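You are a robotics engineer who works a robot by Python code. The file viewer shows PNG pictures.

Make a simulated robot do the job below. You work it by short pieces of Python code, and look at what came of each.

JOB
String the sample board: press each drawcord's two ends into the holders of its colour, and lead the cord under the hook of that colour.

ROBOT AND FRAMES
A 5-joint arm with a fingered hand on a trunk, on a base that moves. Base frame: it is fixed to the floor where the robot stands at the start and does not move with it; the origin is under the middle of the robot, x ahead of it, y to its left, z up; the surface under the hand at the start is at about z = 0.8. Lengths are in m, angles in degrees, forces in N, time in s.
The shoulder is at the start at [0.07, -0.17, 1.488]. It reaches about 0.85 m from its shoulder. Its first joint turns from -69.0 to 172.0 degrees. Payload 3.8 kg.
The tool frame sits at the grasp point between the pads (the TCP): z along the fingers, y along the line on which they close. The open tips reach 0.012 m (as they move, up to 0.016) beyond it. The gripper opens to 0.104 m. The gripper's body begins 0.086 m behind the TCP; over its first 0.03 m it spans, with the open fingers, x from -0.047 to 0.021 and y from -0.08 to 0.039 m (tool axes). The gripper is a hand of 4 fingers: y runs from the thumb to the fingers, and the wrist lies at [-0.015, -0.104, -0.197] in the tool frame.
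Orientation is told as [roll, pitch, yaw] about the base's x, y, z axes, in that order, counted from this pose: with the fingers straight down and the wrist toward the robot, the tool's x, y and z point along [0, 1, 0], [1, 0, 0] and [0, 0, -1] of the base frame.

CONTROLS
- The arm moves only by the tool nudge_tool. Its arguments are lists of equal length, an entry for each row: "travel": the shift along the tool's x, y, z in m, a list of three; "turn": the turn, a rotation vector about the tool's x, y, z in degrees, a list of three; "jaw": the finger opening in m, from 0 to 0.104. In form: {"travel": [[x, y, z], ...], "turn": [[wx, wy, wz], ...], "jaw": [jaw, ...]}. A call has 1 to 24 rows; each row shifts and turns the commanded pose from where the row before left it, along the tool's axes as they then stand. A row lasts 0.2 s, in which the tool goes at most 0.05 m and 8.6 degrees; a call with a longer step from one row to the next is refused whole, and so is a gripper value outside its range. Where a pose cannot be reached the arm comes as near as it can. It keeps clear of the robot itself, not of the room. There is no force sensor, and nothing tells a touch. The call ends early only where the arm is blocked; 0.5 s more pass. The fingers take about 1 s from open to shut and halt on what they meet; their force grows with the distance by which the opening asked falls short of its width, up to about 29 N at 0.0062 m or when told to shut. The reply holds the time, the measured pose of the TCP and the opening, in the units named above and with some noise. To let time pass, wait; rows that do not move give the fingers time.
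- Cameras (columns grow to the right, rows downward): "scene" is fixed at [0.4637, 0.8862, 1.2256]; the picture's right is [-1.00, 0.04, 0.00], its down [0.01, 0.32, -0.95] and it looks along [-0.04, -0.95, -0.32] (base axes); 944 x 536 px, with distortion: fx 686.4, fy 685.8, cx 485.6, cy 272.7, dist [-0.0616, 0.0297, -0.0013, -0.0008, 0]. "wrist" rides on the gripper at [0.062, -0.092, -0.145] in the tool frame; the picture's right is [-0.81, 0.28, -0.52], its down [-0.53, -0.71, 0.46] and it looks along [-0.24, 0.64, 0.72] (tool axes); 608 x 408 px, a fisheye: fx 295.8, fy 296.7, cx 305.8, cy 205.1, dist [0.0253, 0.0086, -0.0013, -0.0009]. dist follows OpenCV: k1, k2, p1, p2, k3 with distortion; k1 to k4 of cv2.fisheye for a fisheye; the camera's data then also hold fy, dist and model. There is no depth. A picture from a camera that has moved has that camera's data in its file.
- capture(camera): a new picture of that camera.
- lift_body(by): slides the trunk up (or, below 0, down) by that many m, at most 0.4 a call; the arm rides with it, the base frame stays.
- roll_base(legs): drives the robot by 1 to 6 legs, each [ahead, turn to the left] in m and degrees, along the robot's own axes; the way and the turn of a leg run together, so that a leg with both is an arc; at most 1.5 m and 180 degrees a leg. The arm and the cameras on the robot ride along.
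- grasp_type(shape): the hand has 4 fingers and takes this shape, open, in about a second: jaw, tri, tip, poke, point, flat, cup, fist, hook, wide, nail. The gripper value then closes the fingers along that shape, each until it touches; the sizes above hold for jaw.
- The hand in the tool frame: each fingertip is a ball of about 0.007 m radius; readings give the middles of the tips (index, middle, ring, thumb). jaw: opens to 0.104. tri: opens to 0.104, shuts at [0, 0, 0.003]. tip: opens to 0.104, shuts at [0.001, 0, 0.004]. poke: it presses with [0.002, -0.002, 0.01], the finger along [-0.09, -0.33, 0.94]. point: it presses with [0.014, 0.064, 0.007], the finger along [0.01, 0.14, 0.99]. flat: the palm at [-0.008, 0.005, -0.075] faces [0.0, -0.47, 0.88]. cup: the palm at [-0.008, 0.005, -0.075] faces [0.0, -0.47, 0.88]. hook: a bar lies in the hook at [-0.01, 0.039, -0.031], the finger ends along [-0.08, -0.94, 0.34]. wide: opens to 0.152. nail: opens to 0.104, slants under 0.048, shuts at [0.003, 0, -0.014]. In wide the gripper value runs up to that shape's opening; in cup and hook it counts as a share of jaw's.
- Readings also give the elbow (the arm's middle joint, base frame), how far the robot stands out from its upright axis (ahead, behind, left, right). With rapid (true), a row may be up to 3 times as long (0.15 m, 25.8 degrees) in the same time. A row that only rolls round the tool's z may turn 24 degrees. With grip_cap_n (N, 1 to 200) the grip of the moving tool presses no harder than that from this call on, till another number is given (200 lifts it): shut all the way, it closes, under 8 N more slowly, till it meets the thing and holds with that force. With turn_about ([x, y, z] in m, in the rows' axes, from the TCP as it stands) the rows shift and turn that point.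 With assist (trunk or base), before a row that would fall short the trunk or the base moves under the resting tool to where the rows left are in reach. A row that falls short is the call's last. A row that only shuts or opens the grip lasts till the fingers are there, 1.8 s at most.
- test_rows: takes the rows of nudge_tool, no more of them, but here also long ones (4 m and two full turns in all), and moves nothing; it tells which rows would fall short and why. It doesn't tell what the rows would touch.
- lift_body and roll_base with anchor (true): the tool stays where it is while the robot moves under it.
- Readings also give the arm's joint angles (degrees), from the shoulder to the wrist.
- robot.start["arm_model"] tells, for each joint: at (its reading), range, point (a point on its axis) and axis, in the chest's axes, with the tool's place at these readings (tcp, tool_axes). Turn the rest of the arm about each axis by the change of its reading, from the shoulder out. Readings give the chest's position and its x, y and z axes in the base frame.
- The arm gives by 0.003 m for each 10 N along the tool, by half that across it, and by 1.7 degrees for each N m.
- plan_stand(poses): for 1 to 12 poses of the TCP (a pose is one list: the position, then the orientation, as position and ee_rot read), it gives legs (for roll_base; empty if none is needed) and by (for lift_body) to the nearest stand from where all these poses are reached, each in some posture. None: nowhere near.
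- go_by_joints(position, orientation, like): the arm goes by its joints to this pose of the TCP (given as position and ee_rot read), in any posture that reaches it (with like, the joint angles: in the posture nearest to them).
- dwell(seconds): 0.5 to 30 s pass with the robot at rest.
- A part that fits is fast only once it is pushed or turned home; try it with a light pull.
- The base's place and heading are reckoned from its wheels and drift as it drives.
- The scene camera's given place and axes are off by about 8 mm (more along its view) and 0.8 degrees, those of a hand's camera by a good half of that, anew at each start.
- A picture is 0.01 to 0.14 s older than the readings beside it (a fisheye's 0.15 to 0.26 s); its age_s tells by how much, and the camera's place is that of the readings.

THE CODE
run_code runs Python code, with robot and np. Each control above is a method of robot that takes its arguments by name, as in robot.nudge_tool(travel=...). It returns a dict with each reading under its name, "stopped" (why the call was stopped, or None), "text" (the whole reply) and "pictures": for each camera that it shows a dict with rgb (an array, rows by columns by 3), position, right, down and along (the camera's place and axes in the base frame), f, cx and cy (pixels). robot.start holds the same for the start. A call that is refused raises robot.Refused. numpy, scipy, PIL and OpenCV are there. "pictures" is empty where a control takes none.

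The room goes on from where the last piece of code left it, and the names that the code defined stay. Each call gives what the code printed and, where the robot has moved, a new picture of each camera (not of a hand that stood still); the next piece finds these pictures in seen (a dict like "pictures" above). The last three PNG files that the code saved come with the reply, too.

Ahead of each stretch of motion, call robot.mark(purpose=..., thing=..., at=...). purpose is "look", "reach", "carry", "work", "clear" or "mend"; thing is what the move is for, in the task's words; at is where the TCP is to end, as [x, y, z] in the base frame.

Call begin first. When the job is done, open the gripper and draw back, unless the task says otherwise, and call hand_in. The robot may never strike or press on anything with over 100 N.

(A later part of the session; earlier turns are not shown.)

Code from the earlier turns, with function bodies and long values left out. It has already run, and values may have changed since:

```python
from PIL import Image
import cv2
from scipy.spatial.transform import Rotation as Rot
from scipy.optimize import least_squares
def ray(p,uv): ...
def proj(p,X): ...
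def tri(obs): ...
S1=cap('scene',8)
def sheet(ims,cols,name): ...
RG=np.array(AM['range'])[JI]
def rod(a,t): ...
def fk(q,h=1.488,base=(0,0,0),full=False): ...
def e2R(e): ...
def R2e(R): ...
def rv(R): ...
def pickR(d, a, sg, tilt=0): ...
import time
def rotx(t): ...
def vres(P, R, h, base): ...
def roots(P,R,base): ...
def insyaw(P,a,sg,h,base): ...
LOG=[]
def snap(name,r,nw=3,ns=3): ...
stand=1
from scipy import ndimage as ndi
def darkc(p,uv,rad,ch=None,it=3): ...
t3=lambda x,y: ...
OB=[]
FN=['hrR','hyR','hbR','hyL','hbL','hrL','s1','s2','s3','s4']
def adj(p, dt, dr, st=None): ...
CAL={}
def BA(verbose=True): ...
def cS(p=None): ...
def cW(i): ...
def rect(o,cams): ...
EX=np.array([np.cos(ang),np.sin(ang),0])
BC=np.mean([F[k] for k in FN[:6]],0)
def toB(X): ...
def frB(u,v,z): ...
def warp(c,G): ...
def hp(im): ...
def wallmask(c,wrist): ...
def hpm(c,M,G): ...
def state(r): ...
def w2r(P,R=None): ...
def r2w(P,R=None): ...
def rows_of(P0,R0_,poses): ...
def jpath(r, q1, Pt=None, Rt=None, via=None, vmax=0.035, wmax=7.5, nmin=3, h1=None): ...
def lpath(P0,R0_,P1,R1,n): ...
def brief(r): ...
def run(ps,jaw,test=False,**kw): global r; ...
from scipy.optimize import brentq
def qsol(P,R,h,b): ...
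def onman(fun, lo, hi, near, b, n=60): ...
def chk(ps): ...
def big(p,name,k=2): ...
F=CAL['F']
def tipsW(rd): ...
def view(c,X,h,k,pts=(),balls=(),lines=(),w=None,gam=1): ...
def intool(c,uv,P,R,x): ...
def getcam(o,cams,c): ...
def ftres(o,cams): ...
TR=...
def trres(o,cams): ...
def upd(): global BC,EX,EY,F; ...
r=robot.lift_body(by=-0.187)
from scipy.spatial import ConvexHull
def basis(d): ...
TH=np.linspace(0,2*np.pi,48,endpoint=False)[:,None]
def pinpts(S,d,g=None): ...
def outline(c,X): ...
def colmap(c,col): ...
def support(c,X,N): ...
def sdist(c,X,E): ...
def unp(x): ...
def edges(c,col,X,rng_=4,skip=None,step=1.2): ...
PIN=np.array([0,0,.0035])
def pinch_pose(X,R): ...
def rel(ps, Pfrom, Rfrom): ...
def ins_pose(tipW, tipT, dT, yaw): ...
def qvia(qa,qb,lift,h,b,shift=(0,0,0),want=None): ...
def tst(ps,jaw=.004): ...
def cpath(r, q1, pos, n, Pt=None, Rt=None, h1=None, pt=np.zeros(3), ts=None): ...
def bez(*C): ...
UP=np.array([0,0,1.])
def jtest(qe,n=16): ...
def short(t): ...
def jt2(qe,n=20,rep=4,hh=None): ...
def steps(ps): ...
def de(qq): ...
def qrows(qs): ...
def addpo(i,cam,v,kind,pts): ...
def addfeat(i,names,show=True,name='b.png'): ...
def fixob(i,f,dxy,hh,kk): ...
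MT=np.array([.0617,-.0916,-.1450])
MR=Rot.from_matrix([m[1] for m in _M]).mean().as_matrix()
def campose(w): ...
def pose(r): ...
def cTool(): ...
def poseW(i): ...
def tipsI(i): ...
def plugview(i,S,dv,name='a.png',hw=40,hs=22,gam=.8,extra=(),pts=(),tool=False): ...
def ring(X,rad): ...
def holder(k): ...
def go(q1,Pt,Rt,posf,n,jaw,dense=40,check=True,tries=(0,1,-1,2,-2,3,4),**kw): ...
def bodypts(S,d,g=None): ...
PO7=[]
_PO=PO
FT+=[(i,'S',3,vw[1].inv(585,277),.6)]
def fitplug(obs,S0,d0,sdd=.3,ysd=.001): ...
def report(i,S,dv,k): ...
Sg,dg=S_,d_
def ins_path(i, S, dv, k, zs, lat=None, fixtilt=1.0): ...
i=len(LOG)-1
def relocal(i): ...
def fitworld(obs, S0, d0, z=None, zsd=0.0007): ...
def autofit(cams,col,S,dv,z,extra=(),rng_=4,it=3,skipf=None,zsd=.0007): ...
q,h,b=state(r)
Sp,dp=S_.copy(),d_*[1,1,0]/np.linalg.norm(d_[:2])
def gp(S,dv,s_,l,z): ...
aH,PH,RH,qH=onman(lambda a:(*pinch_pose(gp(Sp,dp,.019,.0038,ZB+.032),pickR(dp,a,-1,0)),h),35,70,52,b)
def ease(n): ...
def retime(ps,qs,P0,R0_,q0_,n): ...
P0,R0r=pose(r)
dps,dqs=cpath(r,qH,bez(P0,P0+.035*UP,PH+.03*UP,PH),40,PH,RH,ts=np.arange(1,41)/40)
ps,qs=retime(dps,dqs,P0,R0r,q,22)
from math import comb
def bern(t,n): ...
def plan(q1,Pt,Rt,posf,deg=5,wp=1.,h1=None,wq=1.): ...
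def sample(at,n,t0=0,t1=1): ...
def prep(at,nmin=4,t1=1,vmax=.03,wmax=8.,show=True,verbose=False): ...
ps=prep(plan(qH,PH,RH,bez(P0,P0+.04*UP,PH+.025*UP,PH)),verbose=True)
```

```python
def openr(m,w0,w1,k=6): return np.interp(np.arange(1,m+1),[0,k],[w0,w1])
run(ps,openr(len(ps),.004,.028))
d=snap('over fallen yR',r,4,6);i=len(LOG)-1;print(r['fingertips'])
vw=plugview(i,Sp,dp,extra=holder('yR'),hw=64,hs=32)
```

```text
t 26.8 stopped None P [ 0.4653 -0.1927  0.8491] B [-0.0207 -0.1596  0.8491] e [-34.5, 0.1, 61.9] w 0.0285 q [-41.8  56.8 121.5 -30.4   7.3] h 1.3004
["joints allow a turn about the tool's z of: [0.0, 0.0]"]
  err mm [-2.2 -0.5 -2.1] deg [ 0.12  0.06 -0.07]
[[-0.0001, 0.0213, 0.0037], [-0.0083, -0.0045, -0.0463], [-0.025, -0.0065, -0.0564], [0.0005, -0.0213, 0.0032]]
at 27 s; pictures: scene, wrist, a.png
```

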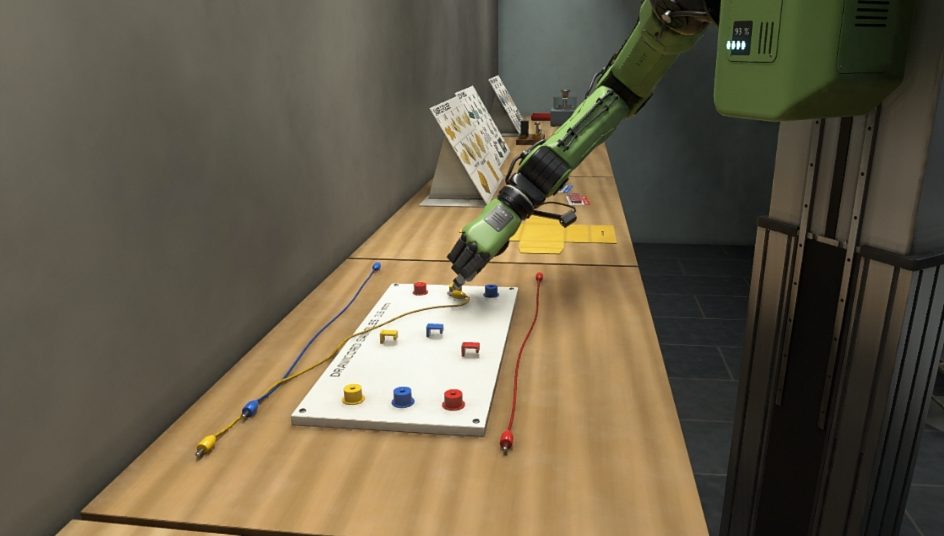

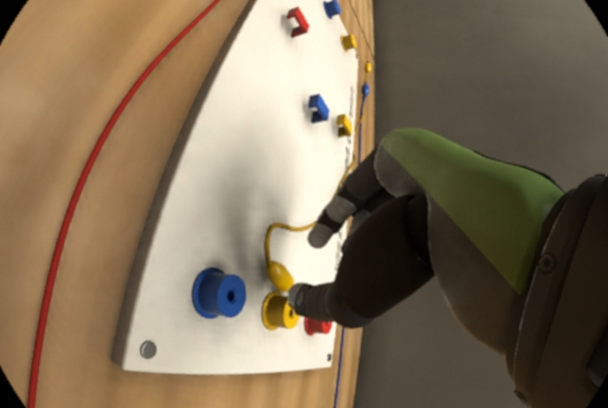

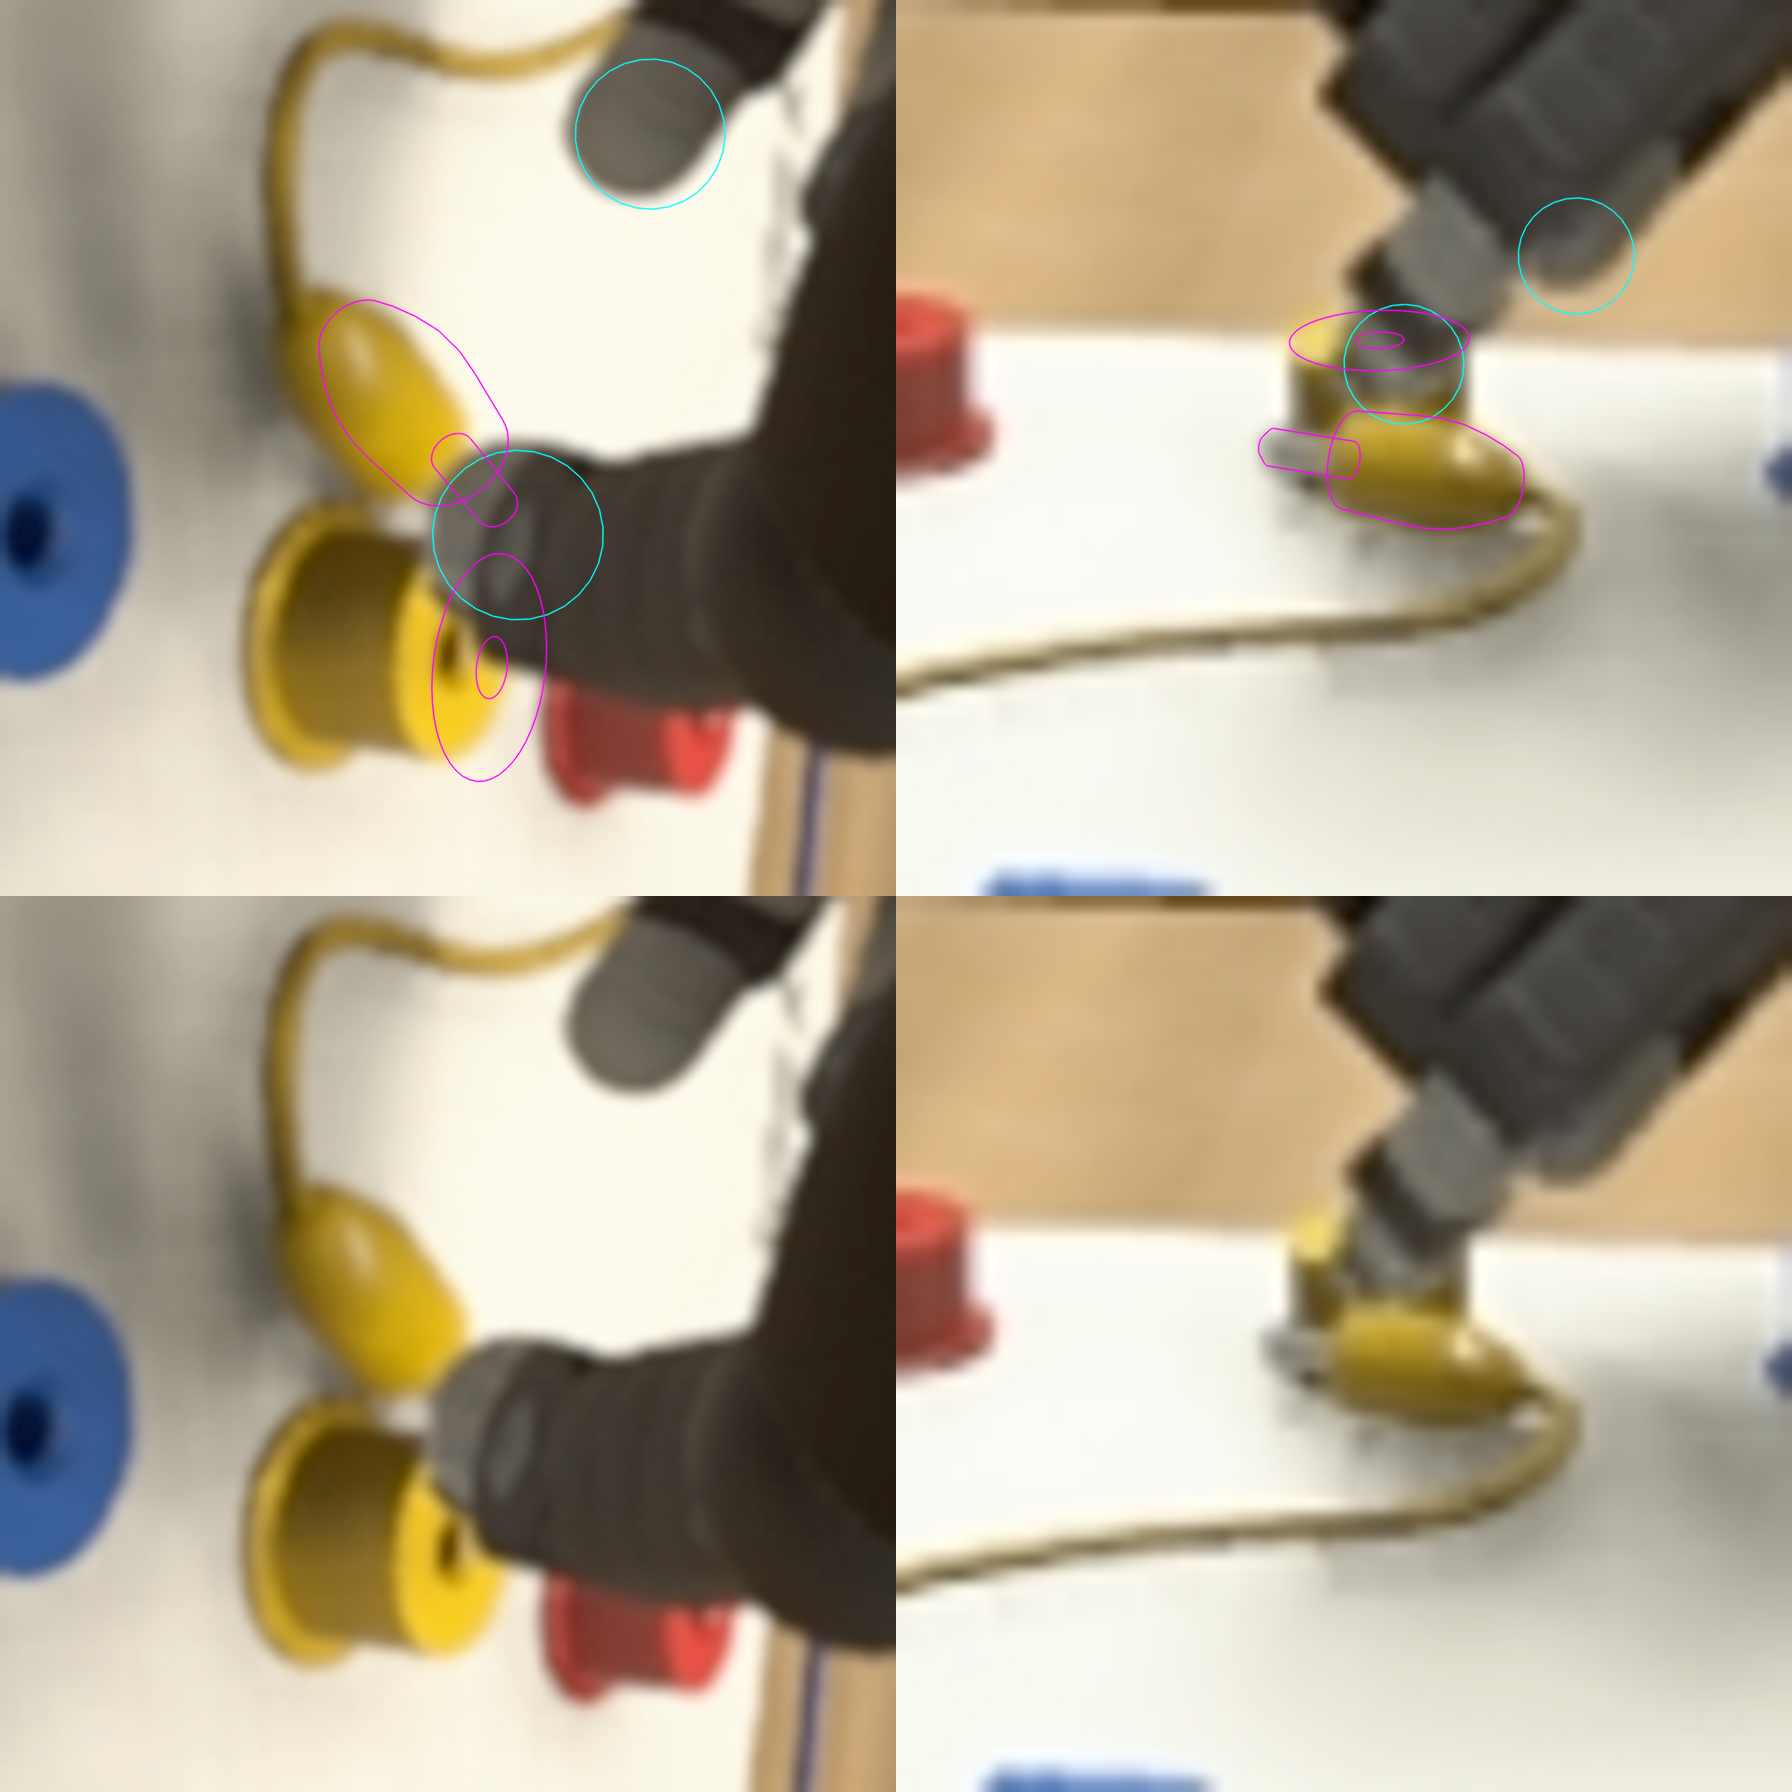

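```python
KEY='fingertips at the last pose, as now bent (base frame)'
def probe(tr): return np.array(robot.test_rows(travel=[list(map(float,tr))],turn=[[0,0,0]],jaw=[.028])[KEY])
t=time.time();A=probe([0,0,0]);print(time.time()-t,A)
T=np.array(r['fingertips'])
print('cmd-ish',(A-T@pose(r)[1].T).mean(0),'reading',r['position'],'camera',pose(r)[0],'fk',fk(*state(r))[0],'target',PH)
for k_ in range(3):print(robot.capture(camera='wrist')['pictures']['wrist']['position'])
print(seen['wrist']['position'])
for L in LOG[2:]:print(L['name'],np.round((np.array(L['r']['position'])-pose(L['r'])[0])*1e3,1),np.round((fk(*state(L['r']))[0]-pose(L['r'])[0])*1e3,1))
addfeat(i,['hbR'])
big(d['w'],'a.png',3)
```

```text
0.18425226211547852 [[ 0.479 -0.174  0.847]
 [ 0.447 -0.186  0.893]
 [ 0.454 -0.193  0.91 ]
 [ 0.458 -0.212  0.848]]
cmd-ish [ 0.4668 -0.192   0.8501] reading [0.4675, -0.1932, 0.8507] camera [ 0.4653 -0.1927  0.8491] fk [ 0.4664 -0.1922  0.8497] target [ 0.4674 -0.1922  0.8512]
[ 0.3049 -0.2111  0.9337]
[ 0.3049 -0.2111  0.9337]
[ 0.3049 -0.2111  0.9337]
[ 0.3049 -0.2111  0.9337]
above yR high [-0.3  0.5 -0.1] [-1.  -0.2 -0.1]
above yR [0.9 0.8 1. ] [0.4 0.8 0.3]
astride yR [-0.2 -0.  -0.3] [-0.3  0.6 -0.7]
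pinched yR [ 0.2 -0.6 -1.3] [-0.4  0.7 -0.8]
carry yR mid [-0.3  1.1 -1.9] [ 0.7  1.4 -1.3]
hover hyR [-0.3  1.4  0. ] [-0.2  1.8  0.4]
mouth hyR [-0.3 -2.2 -0.2] [ 1.4 -1.1 -0.9]
pressed hyR [-0.6 -1.7 -2.2] [ 0.1  0.7 -1.3]
over fallen yR [ 2.2 -0.5  1.6] [1.1 0.5 0.7]
hbR [-7.6 -3.3]
at 27 s; pictures: scene, wrist, b.png, a.png
```

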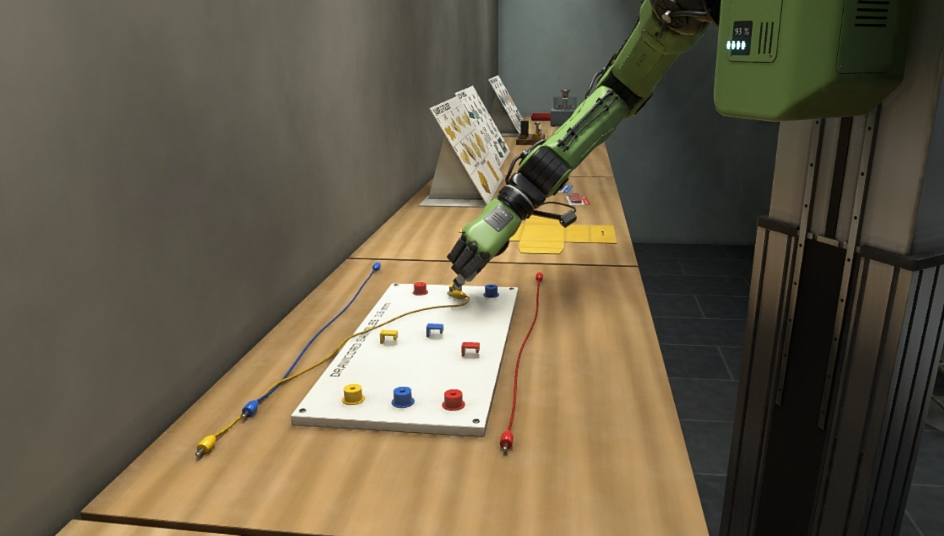

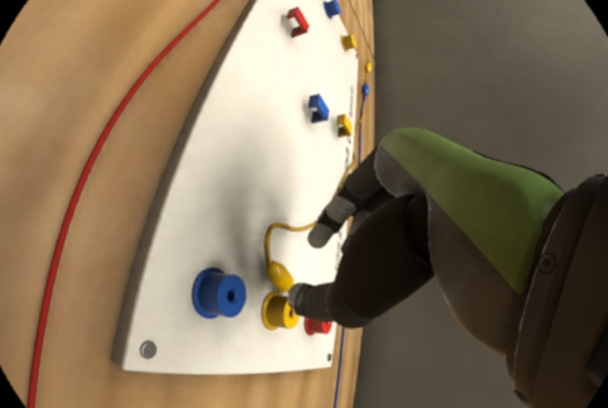

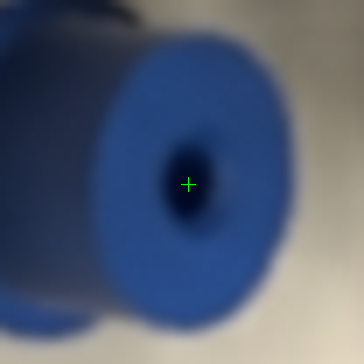

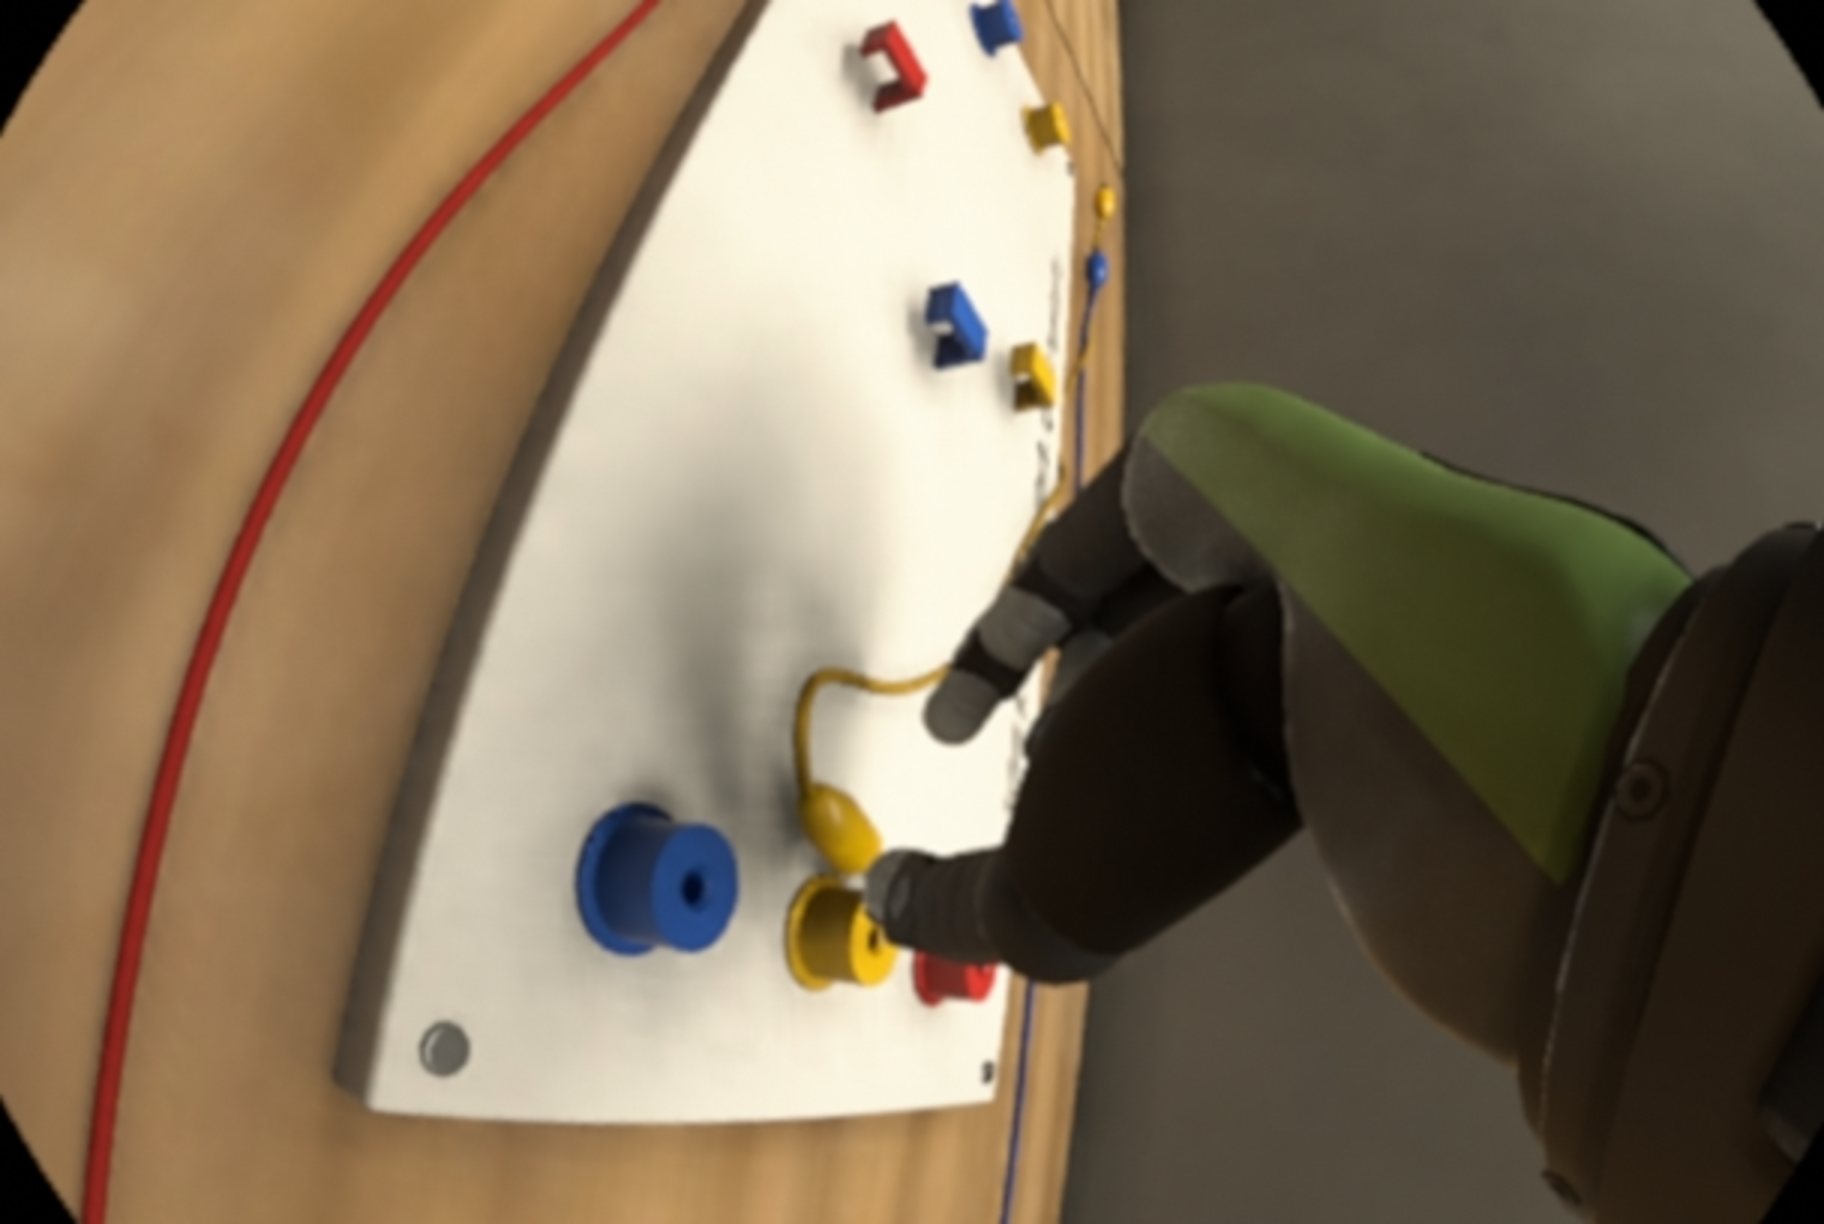

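```python
def avgpose(rd,w):
    P1,R1=np.array(rd['position']),e2R(rd['ee_rot']);P2,R2=campose(w);P3,R3=fk(*state(rd))
    return (P1+P2+P3)/3,Rot.from_matrix([R1,R2,R3]).mean().as_matrix()
for L in LOG:L['r']['_pose']=avgpose(L['r'],L['w'])
def pose(r):
    if '_pose' not in r:r['_pose']=avgpose(r,robot.capture(camera='wrist')['pictures']['wrist'])
    return r['_pose']
def rvm(w):
    t=np.linalg.norm(w);return np.eye(3) if t<1e-12 else rod(w/t,t)
def toolpose(i,n,st):
    P,R=LOG[i]['r']['_pose'];Z=rod([0,0,1],st[2]);return Z@(P+n[:3])+np.array([st[0],st[1],0]),Z@rvm(n[3:])@R
def camof(i,P,R,W):
    c=dict(LOG[i]['w']);Rc=R@MR;c['position']=P+R@MT+Rc@W[:3];c['right'],c['down'],c['along']=(Rc@rvm(W[3:])).T;return c
def stof(i): return CAL['st'][min(LOG[i]['stand'],len(CAL['st'])-1)]
def poseW(i): i%=len(LOG);return toolpose(i,CAL['n'].get(i,np.zeros(6)),stof(i))
def cW(i): i%=len(LOG);return camof(i,*poseW(i),CAL['W'])
RING=np.c_[np.cos(TH),np.sin(TH),0*TH]
def hshape(X,g): return np.vstack([X+g[0]*RING,X+g[0]*RING-[0,0,g[2]]]),np.vstack([X+g[1]*RING-[0,0,g[2]],X+g[1]*RING-[0,0,g[3]]])
HG=np.array([.011,.0138,.0130,.0145])
def hedges(c,k,rng_=4):
    A,B=hshape(F[k],HG);col=k[1];out=[];img=c['rgb'].astype(float)
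    for X,Y in ((A,B),(B,A)):
        uy=proj(c,Y);eq=ConvexHull(uy).equations
        E=edges(c,col,X,rng_,skip=lambda p:(eq[:,:2]@p+eq[:,2]).max()<2.0 or not(8<p[0]<img.shape[1]-8 and 8<p[1]<img.shape[0]-8),step=2.)
        ctr=proj(c,X.mean(0))
        for e in E:
            n=(e-ctr)/np.linalg.norm(e-ctr);o=img[int(round(e[1]+3*n[1])),int(round(e[0]+3*n[0]))];ins_=e-2.5*n
            if o.min()>95 and o.max()-o.min()<45 and ndi.map_coordinates(colmap(c,col),[[ins_[1]],[ins_[0]]],order=1)[0]>.12:out.append(e)
    return np.array(out)
HE={}
def hres(c,X,g,E): A,B=hshape(X,g);return np.minimum(sdist(c,A,E),sdist(c,B,E))
def BA(verbose=True):
    ns=stand+1;li=sorted({c for c,f,u in OB if c!='S'}|{k[0] for k in HE}|{f[0] for f in FT}|{c for t in TR for c,u in t if c!='S'});nl=len(li)
    def un(x):
        o=dict(S=x[:6],W=x[6:12],zh=x[12],zs=x[13],bd=x[14:19],sc=x[19:27].reshape(4,2),hg=x[27:31],eb=x[31]);k=32
        cx,cy,an,sp,ln=o['bd'];ex=np.array([np.cos(an),np.sin(an),0]);ey=np.array([-ex[1],ex[0],0]);C=np.array([cx,cy,o['zh']])
        o['F']={f:C+a*sp*ex+b_*ln/2*ey for f,(a,b_) in zip(FN,[(1,-1),(0,-1),(-1,-1),(1,1),(0,1),(-1,1)])}
        for j in range(4):o['F'][FN[6+j]]=np.r_[o['sc'][j],o['zs']]
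        o['st']=x[k:k+3*ns].reshape(-1,3);k+=3*ns;o['n']=dict(zip(li,x[k:].reshape(-1,6)));return o
    def f(x,det=False):
        o=un(x);r_=[];own=[];TP={c:toolpose(c,o['n'][c],o['st'][LOG[c]['stand']]) for c in li};cams={c:camof(c,*TP[c],o['W']) for c in li};cams['S']=adj(S1,o['S'][:3],o['S'][3:]);D={}
        def add(v,cs_,tag):
            v=np.ravel(v);r_.append(v);own.extend([cs_]*len(v));D[tag]=v
        for c,ft,u in OB:add((proj(cams[c],o['F'][ft])-u)/((0.3 if c in ('S',0,1) else .6) if ft[0]=='h' else .45),(c,),(c,ft))
        for (c,k),E in HE.items():add((hres(cams[c],o['F'][k],o['hg'],E)-o['eb'])/.35/np.sqrt(max(1,len(E)/10)),(c,),(c,k,'e'))
        for j,cm,k,uv,sd in FT:add((proj(cams['S'] if cm=='S' else cams[j],TP[j][0]+TP[j][1]@np.array(LOG[j]['r']['fingertips'][k]))-uv)/sd,(j,),(j,cm,k))
        for m,t in enumerate(TR):
            A=np.zeros((3,3));b_=np.zeros(3)
            for c,uv in t:d=ray(cams[c],uv);M=np.eye(3)-np.outer(d,d);A+=M;b_+=M@cams[c]['position']
            X=np.linalg.solve(A,b_);add([(proj(cams[c],X)-uv)/.6 for c,uv in t],tuple(c for c,u in t),('tr',m))
        if det==1:return D
        add(np.r_[o['S'][:3]/[.006,.006,.01],o['S'][3:]/.01,o['W'][:3]/.004,o['W'][3:]/.006,o['st'][0]/1e-4,(o['hg']-[.011,.0138,.013,.0145])/.001,o['eb']/.4,(np.diff(o['st'],axis=0)/[.006,.006,.012]).ravel()],(),'p')
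        for c in li:add(o['n'][c]/np.array([.0007]*3+[.0015]*3),(c,),('n',c))
        return own if det==2 else np.concatenate(r_)
    st0=np.array([CAL['st'][min(j,len(CAL['st'])-1)] for j in range(ns)])
    x0=np.r_[CAL['S'],CAL['W'],CAL['zh'],CAL['zs'],CAL.get('bd',[BC[0],BC[1],np.arctan2(EX[1],EX[0]),.062,.38]),np.ravel([F[k][:2] for k in FN[6:]]),HG,CAL.get('eb',0),st0.ravel(),np.ravel([CAL['n'].get(c,np.zeros(6)) for c in li])]
    own=f(x0,2);Sp_=np.zeros((len(own),len(x0)),bool);k0=32+3*ns;Sp_[:,:k0]=True
    for row,cs_ in enumerate(own):
        for c in cs_:
            if c!='S':j=li.index(c);Sp_[row,k0+6*j:k0+6*j+6]=True
    from scipy.optimize._numdiff import approx_derivative,group_columns
    from scipy.sparse import csr_matrix
    Ssp=csr_matrix(Sp_);grp=group_columns(Ssp)
    jac=lambda x:approx_derivative(f,x,method='2-point',abs_step=1e-6,sparsity=(Ssp,grp)).toarray()
    sol=least_squares(f,x0,jac,x_scale=1e-3,loss='soft_l1',f_scale=2,max_nfev=12,ftol=1e-4);o=un(sol.x);CAL.update(o);HG[:]=o['hg'];upd()
    if verbose:
        sd=np.sqrt(np.diag(np.linalg.inv(sol.jac.T@sol.jac)))
        print('cost',round(sol.cost,1),len(sol.fun),'S',o['S'],'W',o['W'],'sdW',sd[6:12],'\nzh',o['zh'],sd[12],'zs',o['zs'],'bd',o['bd'],'hg',o['hg'],o['eb'],'st',o['st'][-2:])
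        print('big',[(k,np.round(np.abs(v).max(),1)) for k,v in f(sol.x,1).items() if np.abs(v).max()>2.5]);print('n',{c:np.round(n*1e3,1).tolist() for c,n in list(o['n'].items())[-8:]})
def relocal(i):
    st=stof(i);ob=[o for o in OB if o[0]==i];he=[(k[1],E) for k,E in HE.items() if k[0]==i];ft=[x for x in FT if x[0]==i and x[1]=='S'];cs_=cS()
    def f(n):
        P,R=toolpose(i,n,st);c=camof(i,P,R,CAL['W'])
        return np.concatenate([(proj(c,F[o[1]])-o[2])/.6 for o in ob]+[(hres(c,F[k],HG,E)-CAL['eb'])/.35/np.sqrt(max(1,len(E)/10)) for k,E in he]+[(proj(cs_,P+R@np.array(LOG[i]['r']['fingertips'][x[2]]))-x[3])/x[4] for x in ft]+[n/np.array([.0008]*3+[.0015]*3)])
    CAL['n'][i]=least_squares(f,np.zeros(6),x_scale=1e-3,loss='soft_l1',f_scale=2).x
def addh(i,names,name='b.png',show=True):
    for it in range(2):
        for k in names:
            E=hedges(cW(i),k,5 if it==0 else 2.5)
            if len(E)>3:HE[(i,k)]=E
        relocal(i)
    print(i,'n',np.round(CAL['n'][i]*1e3,1),{k:len(HE.get((i,k),[])) for k in names});ims=[]
    for k in names:
        c=cW(i);hh=int(max(12,.02*c['f']/np.linalg.norm(F[k]-c['position'])));kk=max(1,200//hh);A,B=hshape(F[k],HG);v=view(c,F[k]-[0,0,.007],hh,kk,lines=[outline(c,A),outline(c,B),ring(F[k],.003)]);im=np.array(v);o=v.inv(0,0)
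        for e in HE.get((i,k),[]):cv2.circle(im,tuple(int(round(x)) for x in (e-o)*kk),2,(0,255,0),-1)
        ims.append(Image.fromarray(im))
    if show:sheet(ims,min(4,len(ims)),name)
    return ims
CAL['n']={};CAL['eb']=0.
OB+=[(10,'s2',np.array(t3(444,1048))),(10,'s1',np.array(t3(988,1072))),(10,'hyR',np.array(t3(876,940)))]
FT+=[(10,'W',0,vw[0].inv(640,125),1.)]
t=time.time();BA();print(time.time()-t)
ims=[]
for j,nm in [(1,['hrR','hyR','hbR']),(6,['hrR']),(7,['hbR']),(8,['hbR']),(9,['hbR']),(10,['hbR','hyR','hrR','hyL'])]:ims+=addh(j,nm,show=False)
sheet(ims,4,'b.png');BA()
```

```text
cost 28.0 217 S [ 0.0013  0.0003 -0.002  -0.0038 -0.0075  0.0089] W [-0.0037 -0.0024  0.0027 -0.0062 -0.0023  0.0045] sdW [0.0005 0.0006 0.0008 0.002  0.0021 0.0019] 
zh 0.8297946206320957 0.0005219500359977613 zs 0.8151028373512561 bd [ 0.51   -0.0368 -0.1619  0.0619  0.3809] hg [0.011  0.0138 0.013  0.0145] 1.4250698922335448e-19 st [[ 0.     -0.     -0.    ]
 [-0.0021 -0.0013  0.0047]]
big [((2, 'W', 0), np.float64(4.0))]
n {1: [-0.5, 1.1, -0.1, 0.4, 1.6, 0.1], 2: [1.4, -1.5, 0.1, -1.2, -1.2, 0.3], 3: [-0.2, 0.3, -0.0, 0.0, -0.1, -0.1], 6: [-0.1, 0.1, -0.4, 0.6, 0.2, -0.3], 7: [-0.3, -0.0, -0.2, -0.0, 0.0, 0.0], 8: [0.0, -0.1, -0.1, -0.0, -0.0, 0.0], 9: [-0.4, 0.3, 0.1, 0.0, 0.1, -0.1], 10: [0.3, -0.4, 0.9, -0.4, -0.2, 0.5]}
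4.467683792114258
1 n [-0.7  0.4  0.1  0.4  1.9 -0.2] {'hrR': 22, 'hyR': 20, 'hbR': 9}
6 n [-0.9 -0.4  0.3  0.1  0.9 -0.9] {'hrR': 50}
7 n [-0.7 -1.6  1.5 -0.2  0.4  0.4] {'hbR': 53}
8 n [-0.6 -2.2  2.2 -0.1  0.4  0.3] {'hbR': 62}
9 n [-1.4 -1.8  2.5 -0.   0.4  0.3] {'hbR': 65}
10 n [-1.6 -0.7  2.3 -0.4  1.7 -6.2] {'hbR': 76, 'hyR': 39, 'hrR': 24, 'hyL': 0}
cost 60.7 637 S [ 0.0011  0.0002 -0.0008 -0.0037 -0.0074  0.0091] W [-0.0037 -0.0029  0.0025 -0.0078 -0.002   0.0044] sdW [0.0005 0.0005 0.0007 0.0018 0.0017 0.0019] 
zh 0.829947435999019 0.0004972453703083262 zs 0.8151291935136504 bd [ 0.5101 -0.0371 -0.1616  0.0618  0.3804] hg [0.0107 0.0135 0.0135 0.015 ] -0.39830593746037407 st [[ 0.     -0.     -0.    ]
 [-0.0019 -0.0012  0.0039]]
big [((2, 'W', 0), np.float64(3.9))]
n {1: [-0.1, 1.5, -0.2, 0.6, 1.6, 0.9], 2: [1.5, -1.6, 0.0, -1.2, -1.4, 0.5], 3: [-0.2, 0.1, 0.0, 0.0, 0.0, 0.1], 6: [-0.4, 0.2, -0.3, 0.7, 0.2, -0.4], 7: [-0.2, -0.1, -0.2, -0.1, 0.0, 0.1], 8: [0.3, -0.1, -0.3, -0.1, -0.1, 0.0], 9: [-0.4, 0.4, 0.1, -0.0, 0.1, -0.1], 10: [-0.0, -0.4, 1.0, -0.5, -0.7, -0.8]}
at 27 s; pictures: b.png
```

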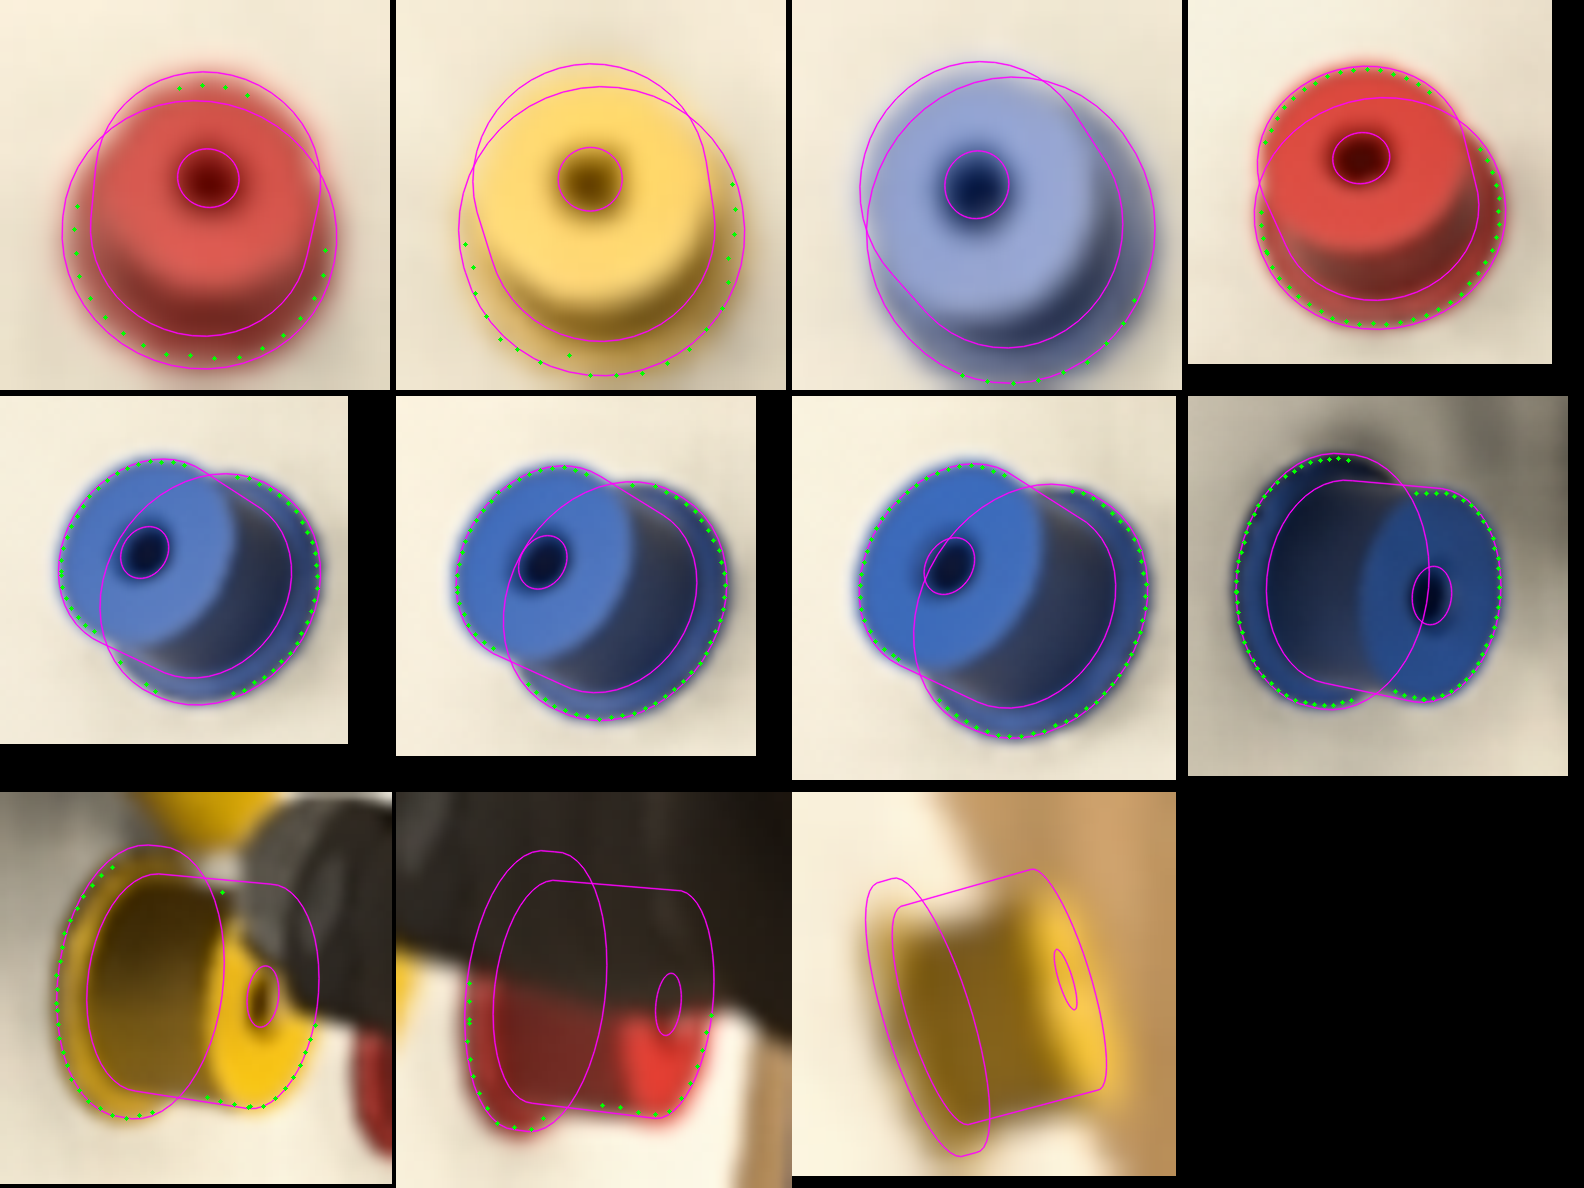

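```python
S_,d_=fitplug(_PO+PO7,Sg,dg);report(7,S_,d_,'yR');report(8,S_,d_,'yR')
ZB=.815;ZT=.801
print('tips at first pinch',toB(tipsI(5))[[0,3]])
Xp=tri([(cW(c) if c!='S' else cS(),u) for c,u in TR[0]])[0];print('plug on table',toB(Xp))
c9,c10=cW(9),cW(10)
Sp,dp=autofit([c9,c10],'y',Sp,dp,ZB+.0067,skipf=lambda c,p:(c is c9 and p[0]>298 and p[1]<290) or (c is c10 and p[1]>282 and p[0]>284),extra=[(cS(),'tip',vw[1].inv(372,450))],zsd=.002)
print(toB(tipsI(10))[[0,3]])
vw=plugview(10,Sp,dp,extra=holder('yR'),hw=64,hs=32)
```

```text
S [-0.0134  0.0013  0.0136] d [-0.9158 -0.0096  0.4016] a 66.3 tip [-0.0244  0.0012  0.0184] sd [0.5 0.4 0.6] pinch 16.3 axis off [1.5 1.4 3.5] cost 15.5 off [-0.1 -0.1 -0.3 -0.4]
tip-hole (u,v,z) mm [-0.1  0.8 11.5] tilt deg [ 1.2 -2.3]
tip-hole (u,v,z) mm [ 1.  -1.4  1.9] tilt deg [ 0.4 -1.2]
tips at first pinch [[ 0.2335 -0.2549  0.8089]
 [ 0.2103 -0.2539  0.8092]]
plug on table [ 0.238  -0.2601  0.8091]
S [-0.0004 -0.1704  0.8216] mid z 0.822 heading -26.6 pitch -2.1 cost 10.6
S [-0.0004 -0.1704  0.8216] mid z 0.822 heading -26.9 pitch -2.1 cost 10.3
S [-0.0004 -0.1704  0.8216] mid z 0.822 heading -26.9 pitch -2.0 cost 10.6
[[-0.0105 -0.1412  0.8479]
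 [-0.0248 -0.1813  0.8479]]
at 27 s; pictures: a.png
```

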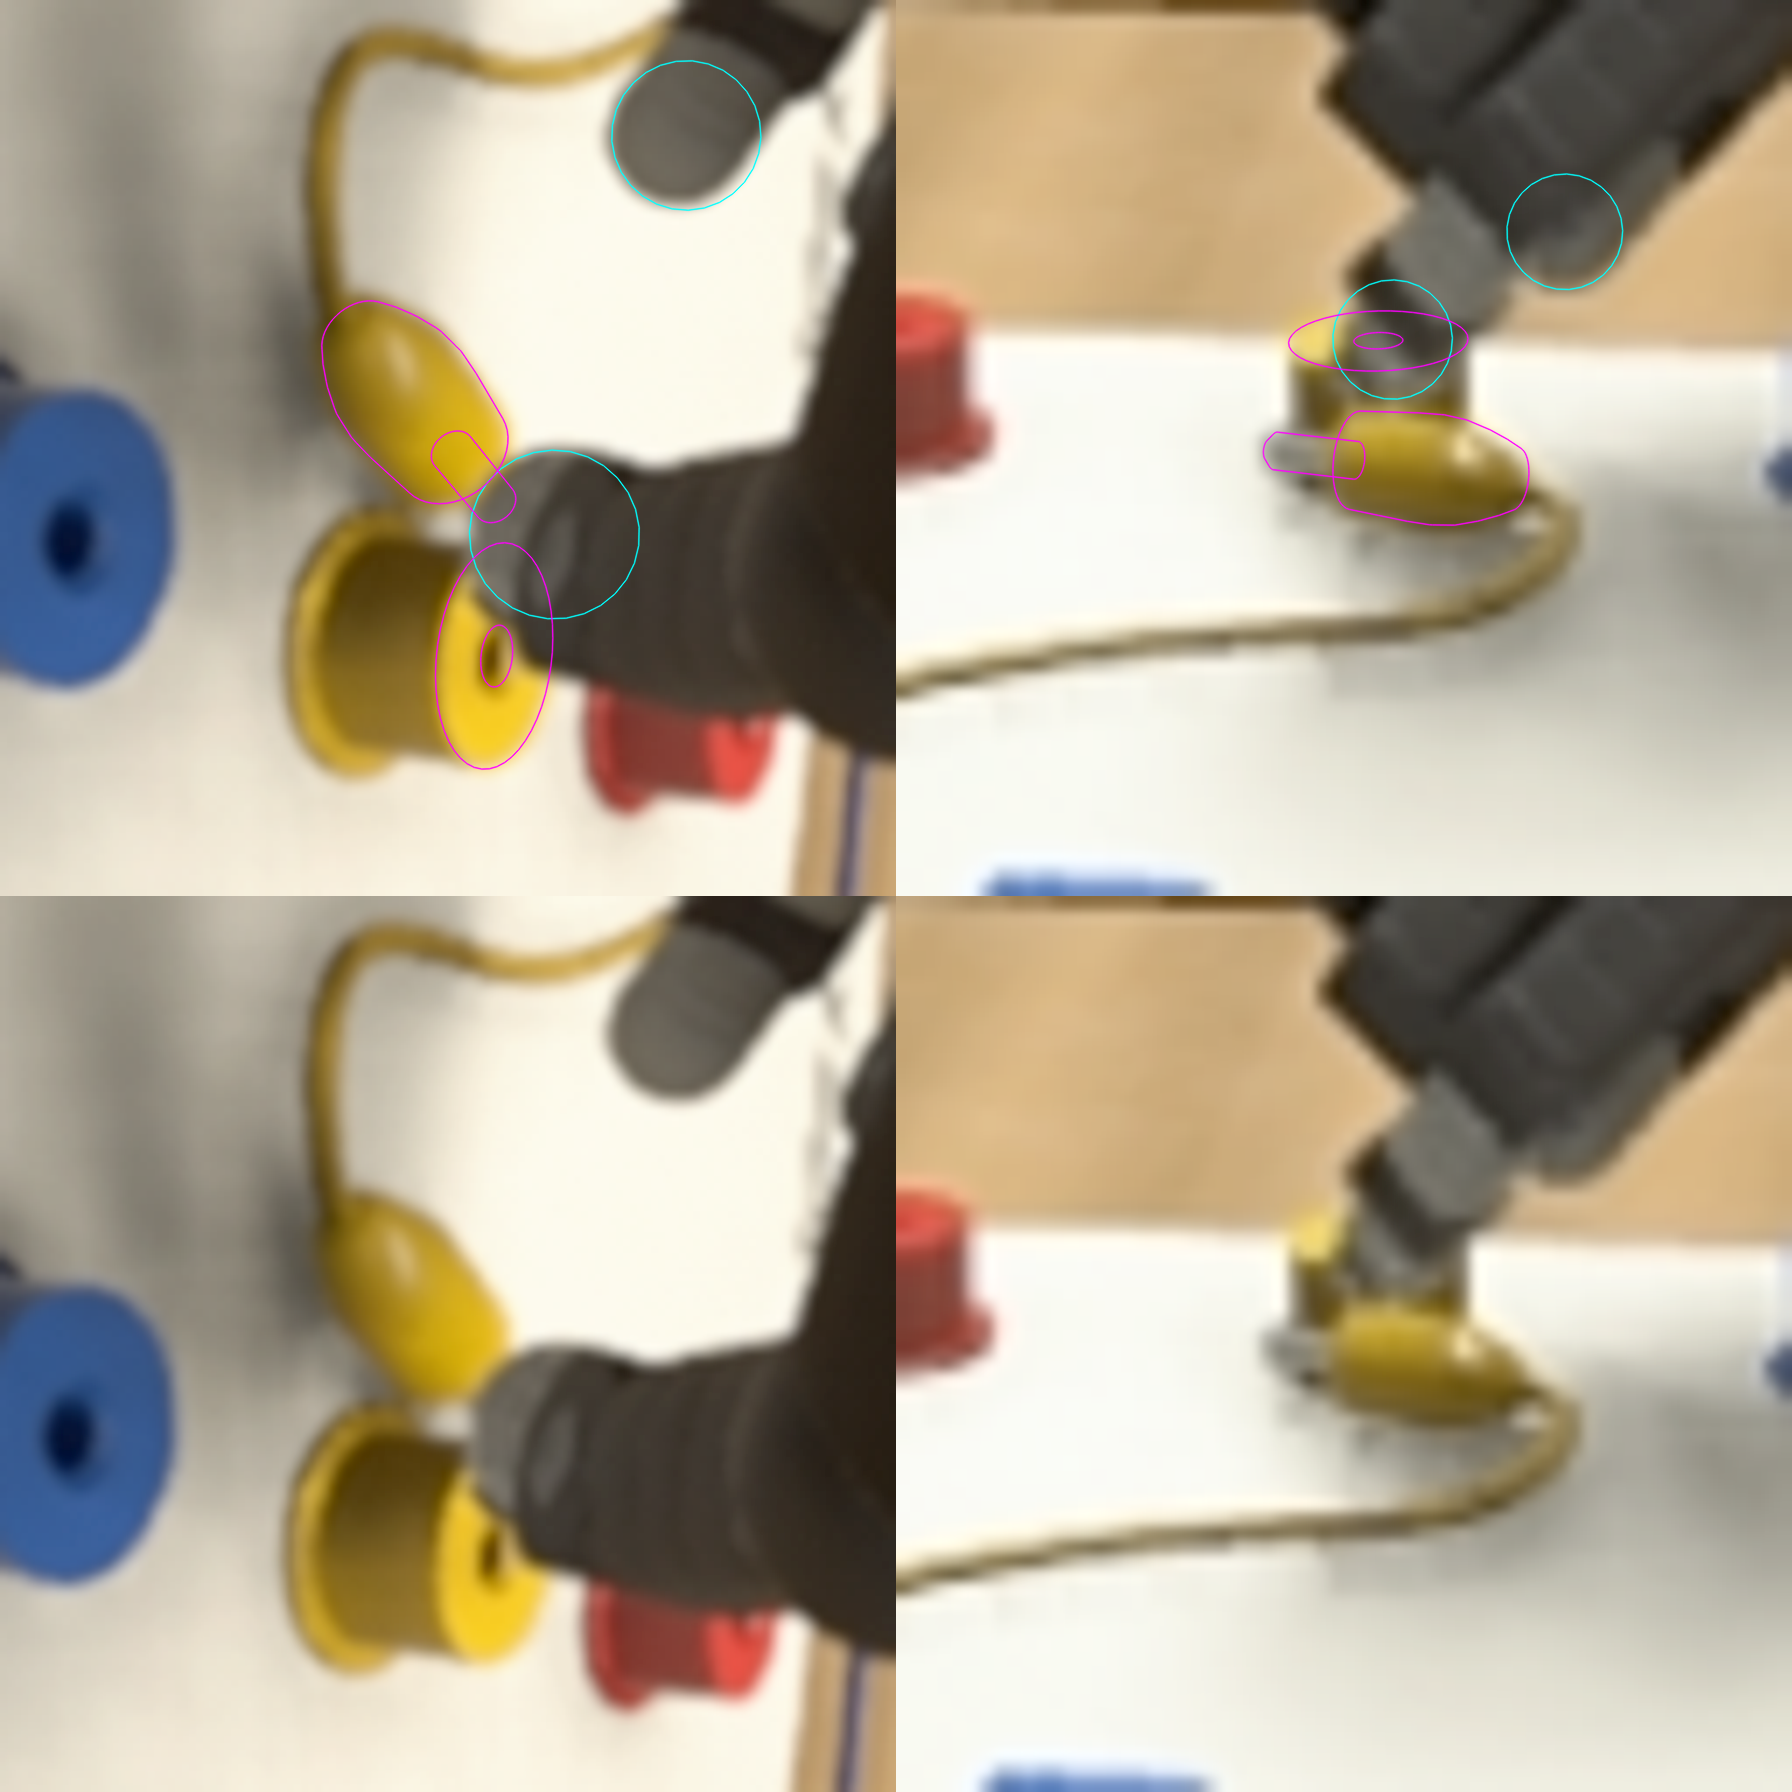

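```python
def fromW(i,ps):
    # world-frame poses -> poses based on the present reading, by way of the pose seen in snapshot i
    return rel([w2r(*p) for p in ps],*w2r(*poseW(i)))
def pinchW(X,R): return X-R@PIN,R
def solve_a(i,X,dv,sg,a0,lean=0,span=14):
    q,h,b=state(r);e0=qsol(*pose(r),h,b)[0]
    f=lambda a:qsol(*fromW(i,[pinchW(X,pickR(dv,a,sg,lean))])[0],h,b)[0]-e0
    a=brentq(f,a0-span,a0+span);return a,pinchW(X,pickR(dv,a,sg,lean))
dp=dp*[1,1,0]/np.linalg.norm(dp[:2]);ps=[]
for s_,l,z in [(.0185,.004,.028),(.018,.004,.022),(.0172,.004,.016),(.0165,.004,.011),(.016,.004,.008),(.0157,.004,.0062)]:
    a,p=solve_a(i,gp(Sp,dp,s_,l,ZB+z),dp,-1,53);ps.append(p)
    th=p[0]+p[1]@[0,-.0213,.003];print(round(a,1),np.linalg.norm((th-F['hyR'])[:2]).round(4))
ps=fromW(i,ps);print(steps(ps),tst(ps))
run(ps,.028)
d=snap('astride fallen yR',r,4,6);i=len(LOG)-1;addh(i,['hbR','hyR']);print(r['fingertips'],toB(tipsI(i))[[0,3]])
vw=plugview(i,Sp,dp,extra=holder('yR'),hw=56,hs=28)
```

```text
54.4 0.0252
53.5 0.0247
52.8 0.0239
52.2 0.0232
51.9 0.0227
51.7 0.0224
(np.float64(0.0061), np.float64(1.49)) every row is in reach
t 28.5 stopped None P [ 0.4692 -0.1923  0.8245] B [-0.0166 -0.1594  0.8245] e [-38.5, -0.1, 62.9] w 0.0283 q [-38.2  46.8 116.4 -26.8  -5.8] h 1.3004
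["joints allow a turn about the tool's z of: [0.0, 0.0]"]
  err mm [-0.1  1.4  1.6] deg [-0.01 -0.33  0.05]
11 n [ 0.2 -0.3  1.  -0.2 -1.  -0.7] {'hbR': 61, 'hyR': 23}
[[-0.0001, 0.0192, 0.0039], [-0.0083, -0.0045, -0.0463], [-0.025, -0.0065, -0.0564], [-0.0009, -0.0233, 0.0028]] [[-0.0081 -0.1421  0.8226]
 [-0.0211 -0.1826  0.8238]]
at 28 s; pictures: scene, wrist, b.png, a.png
```

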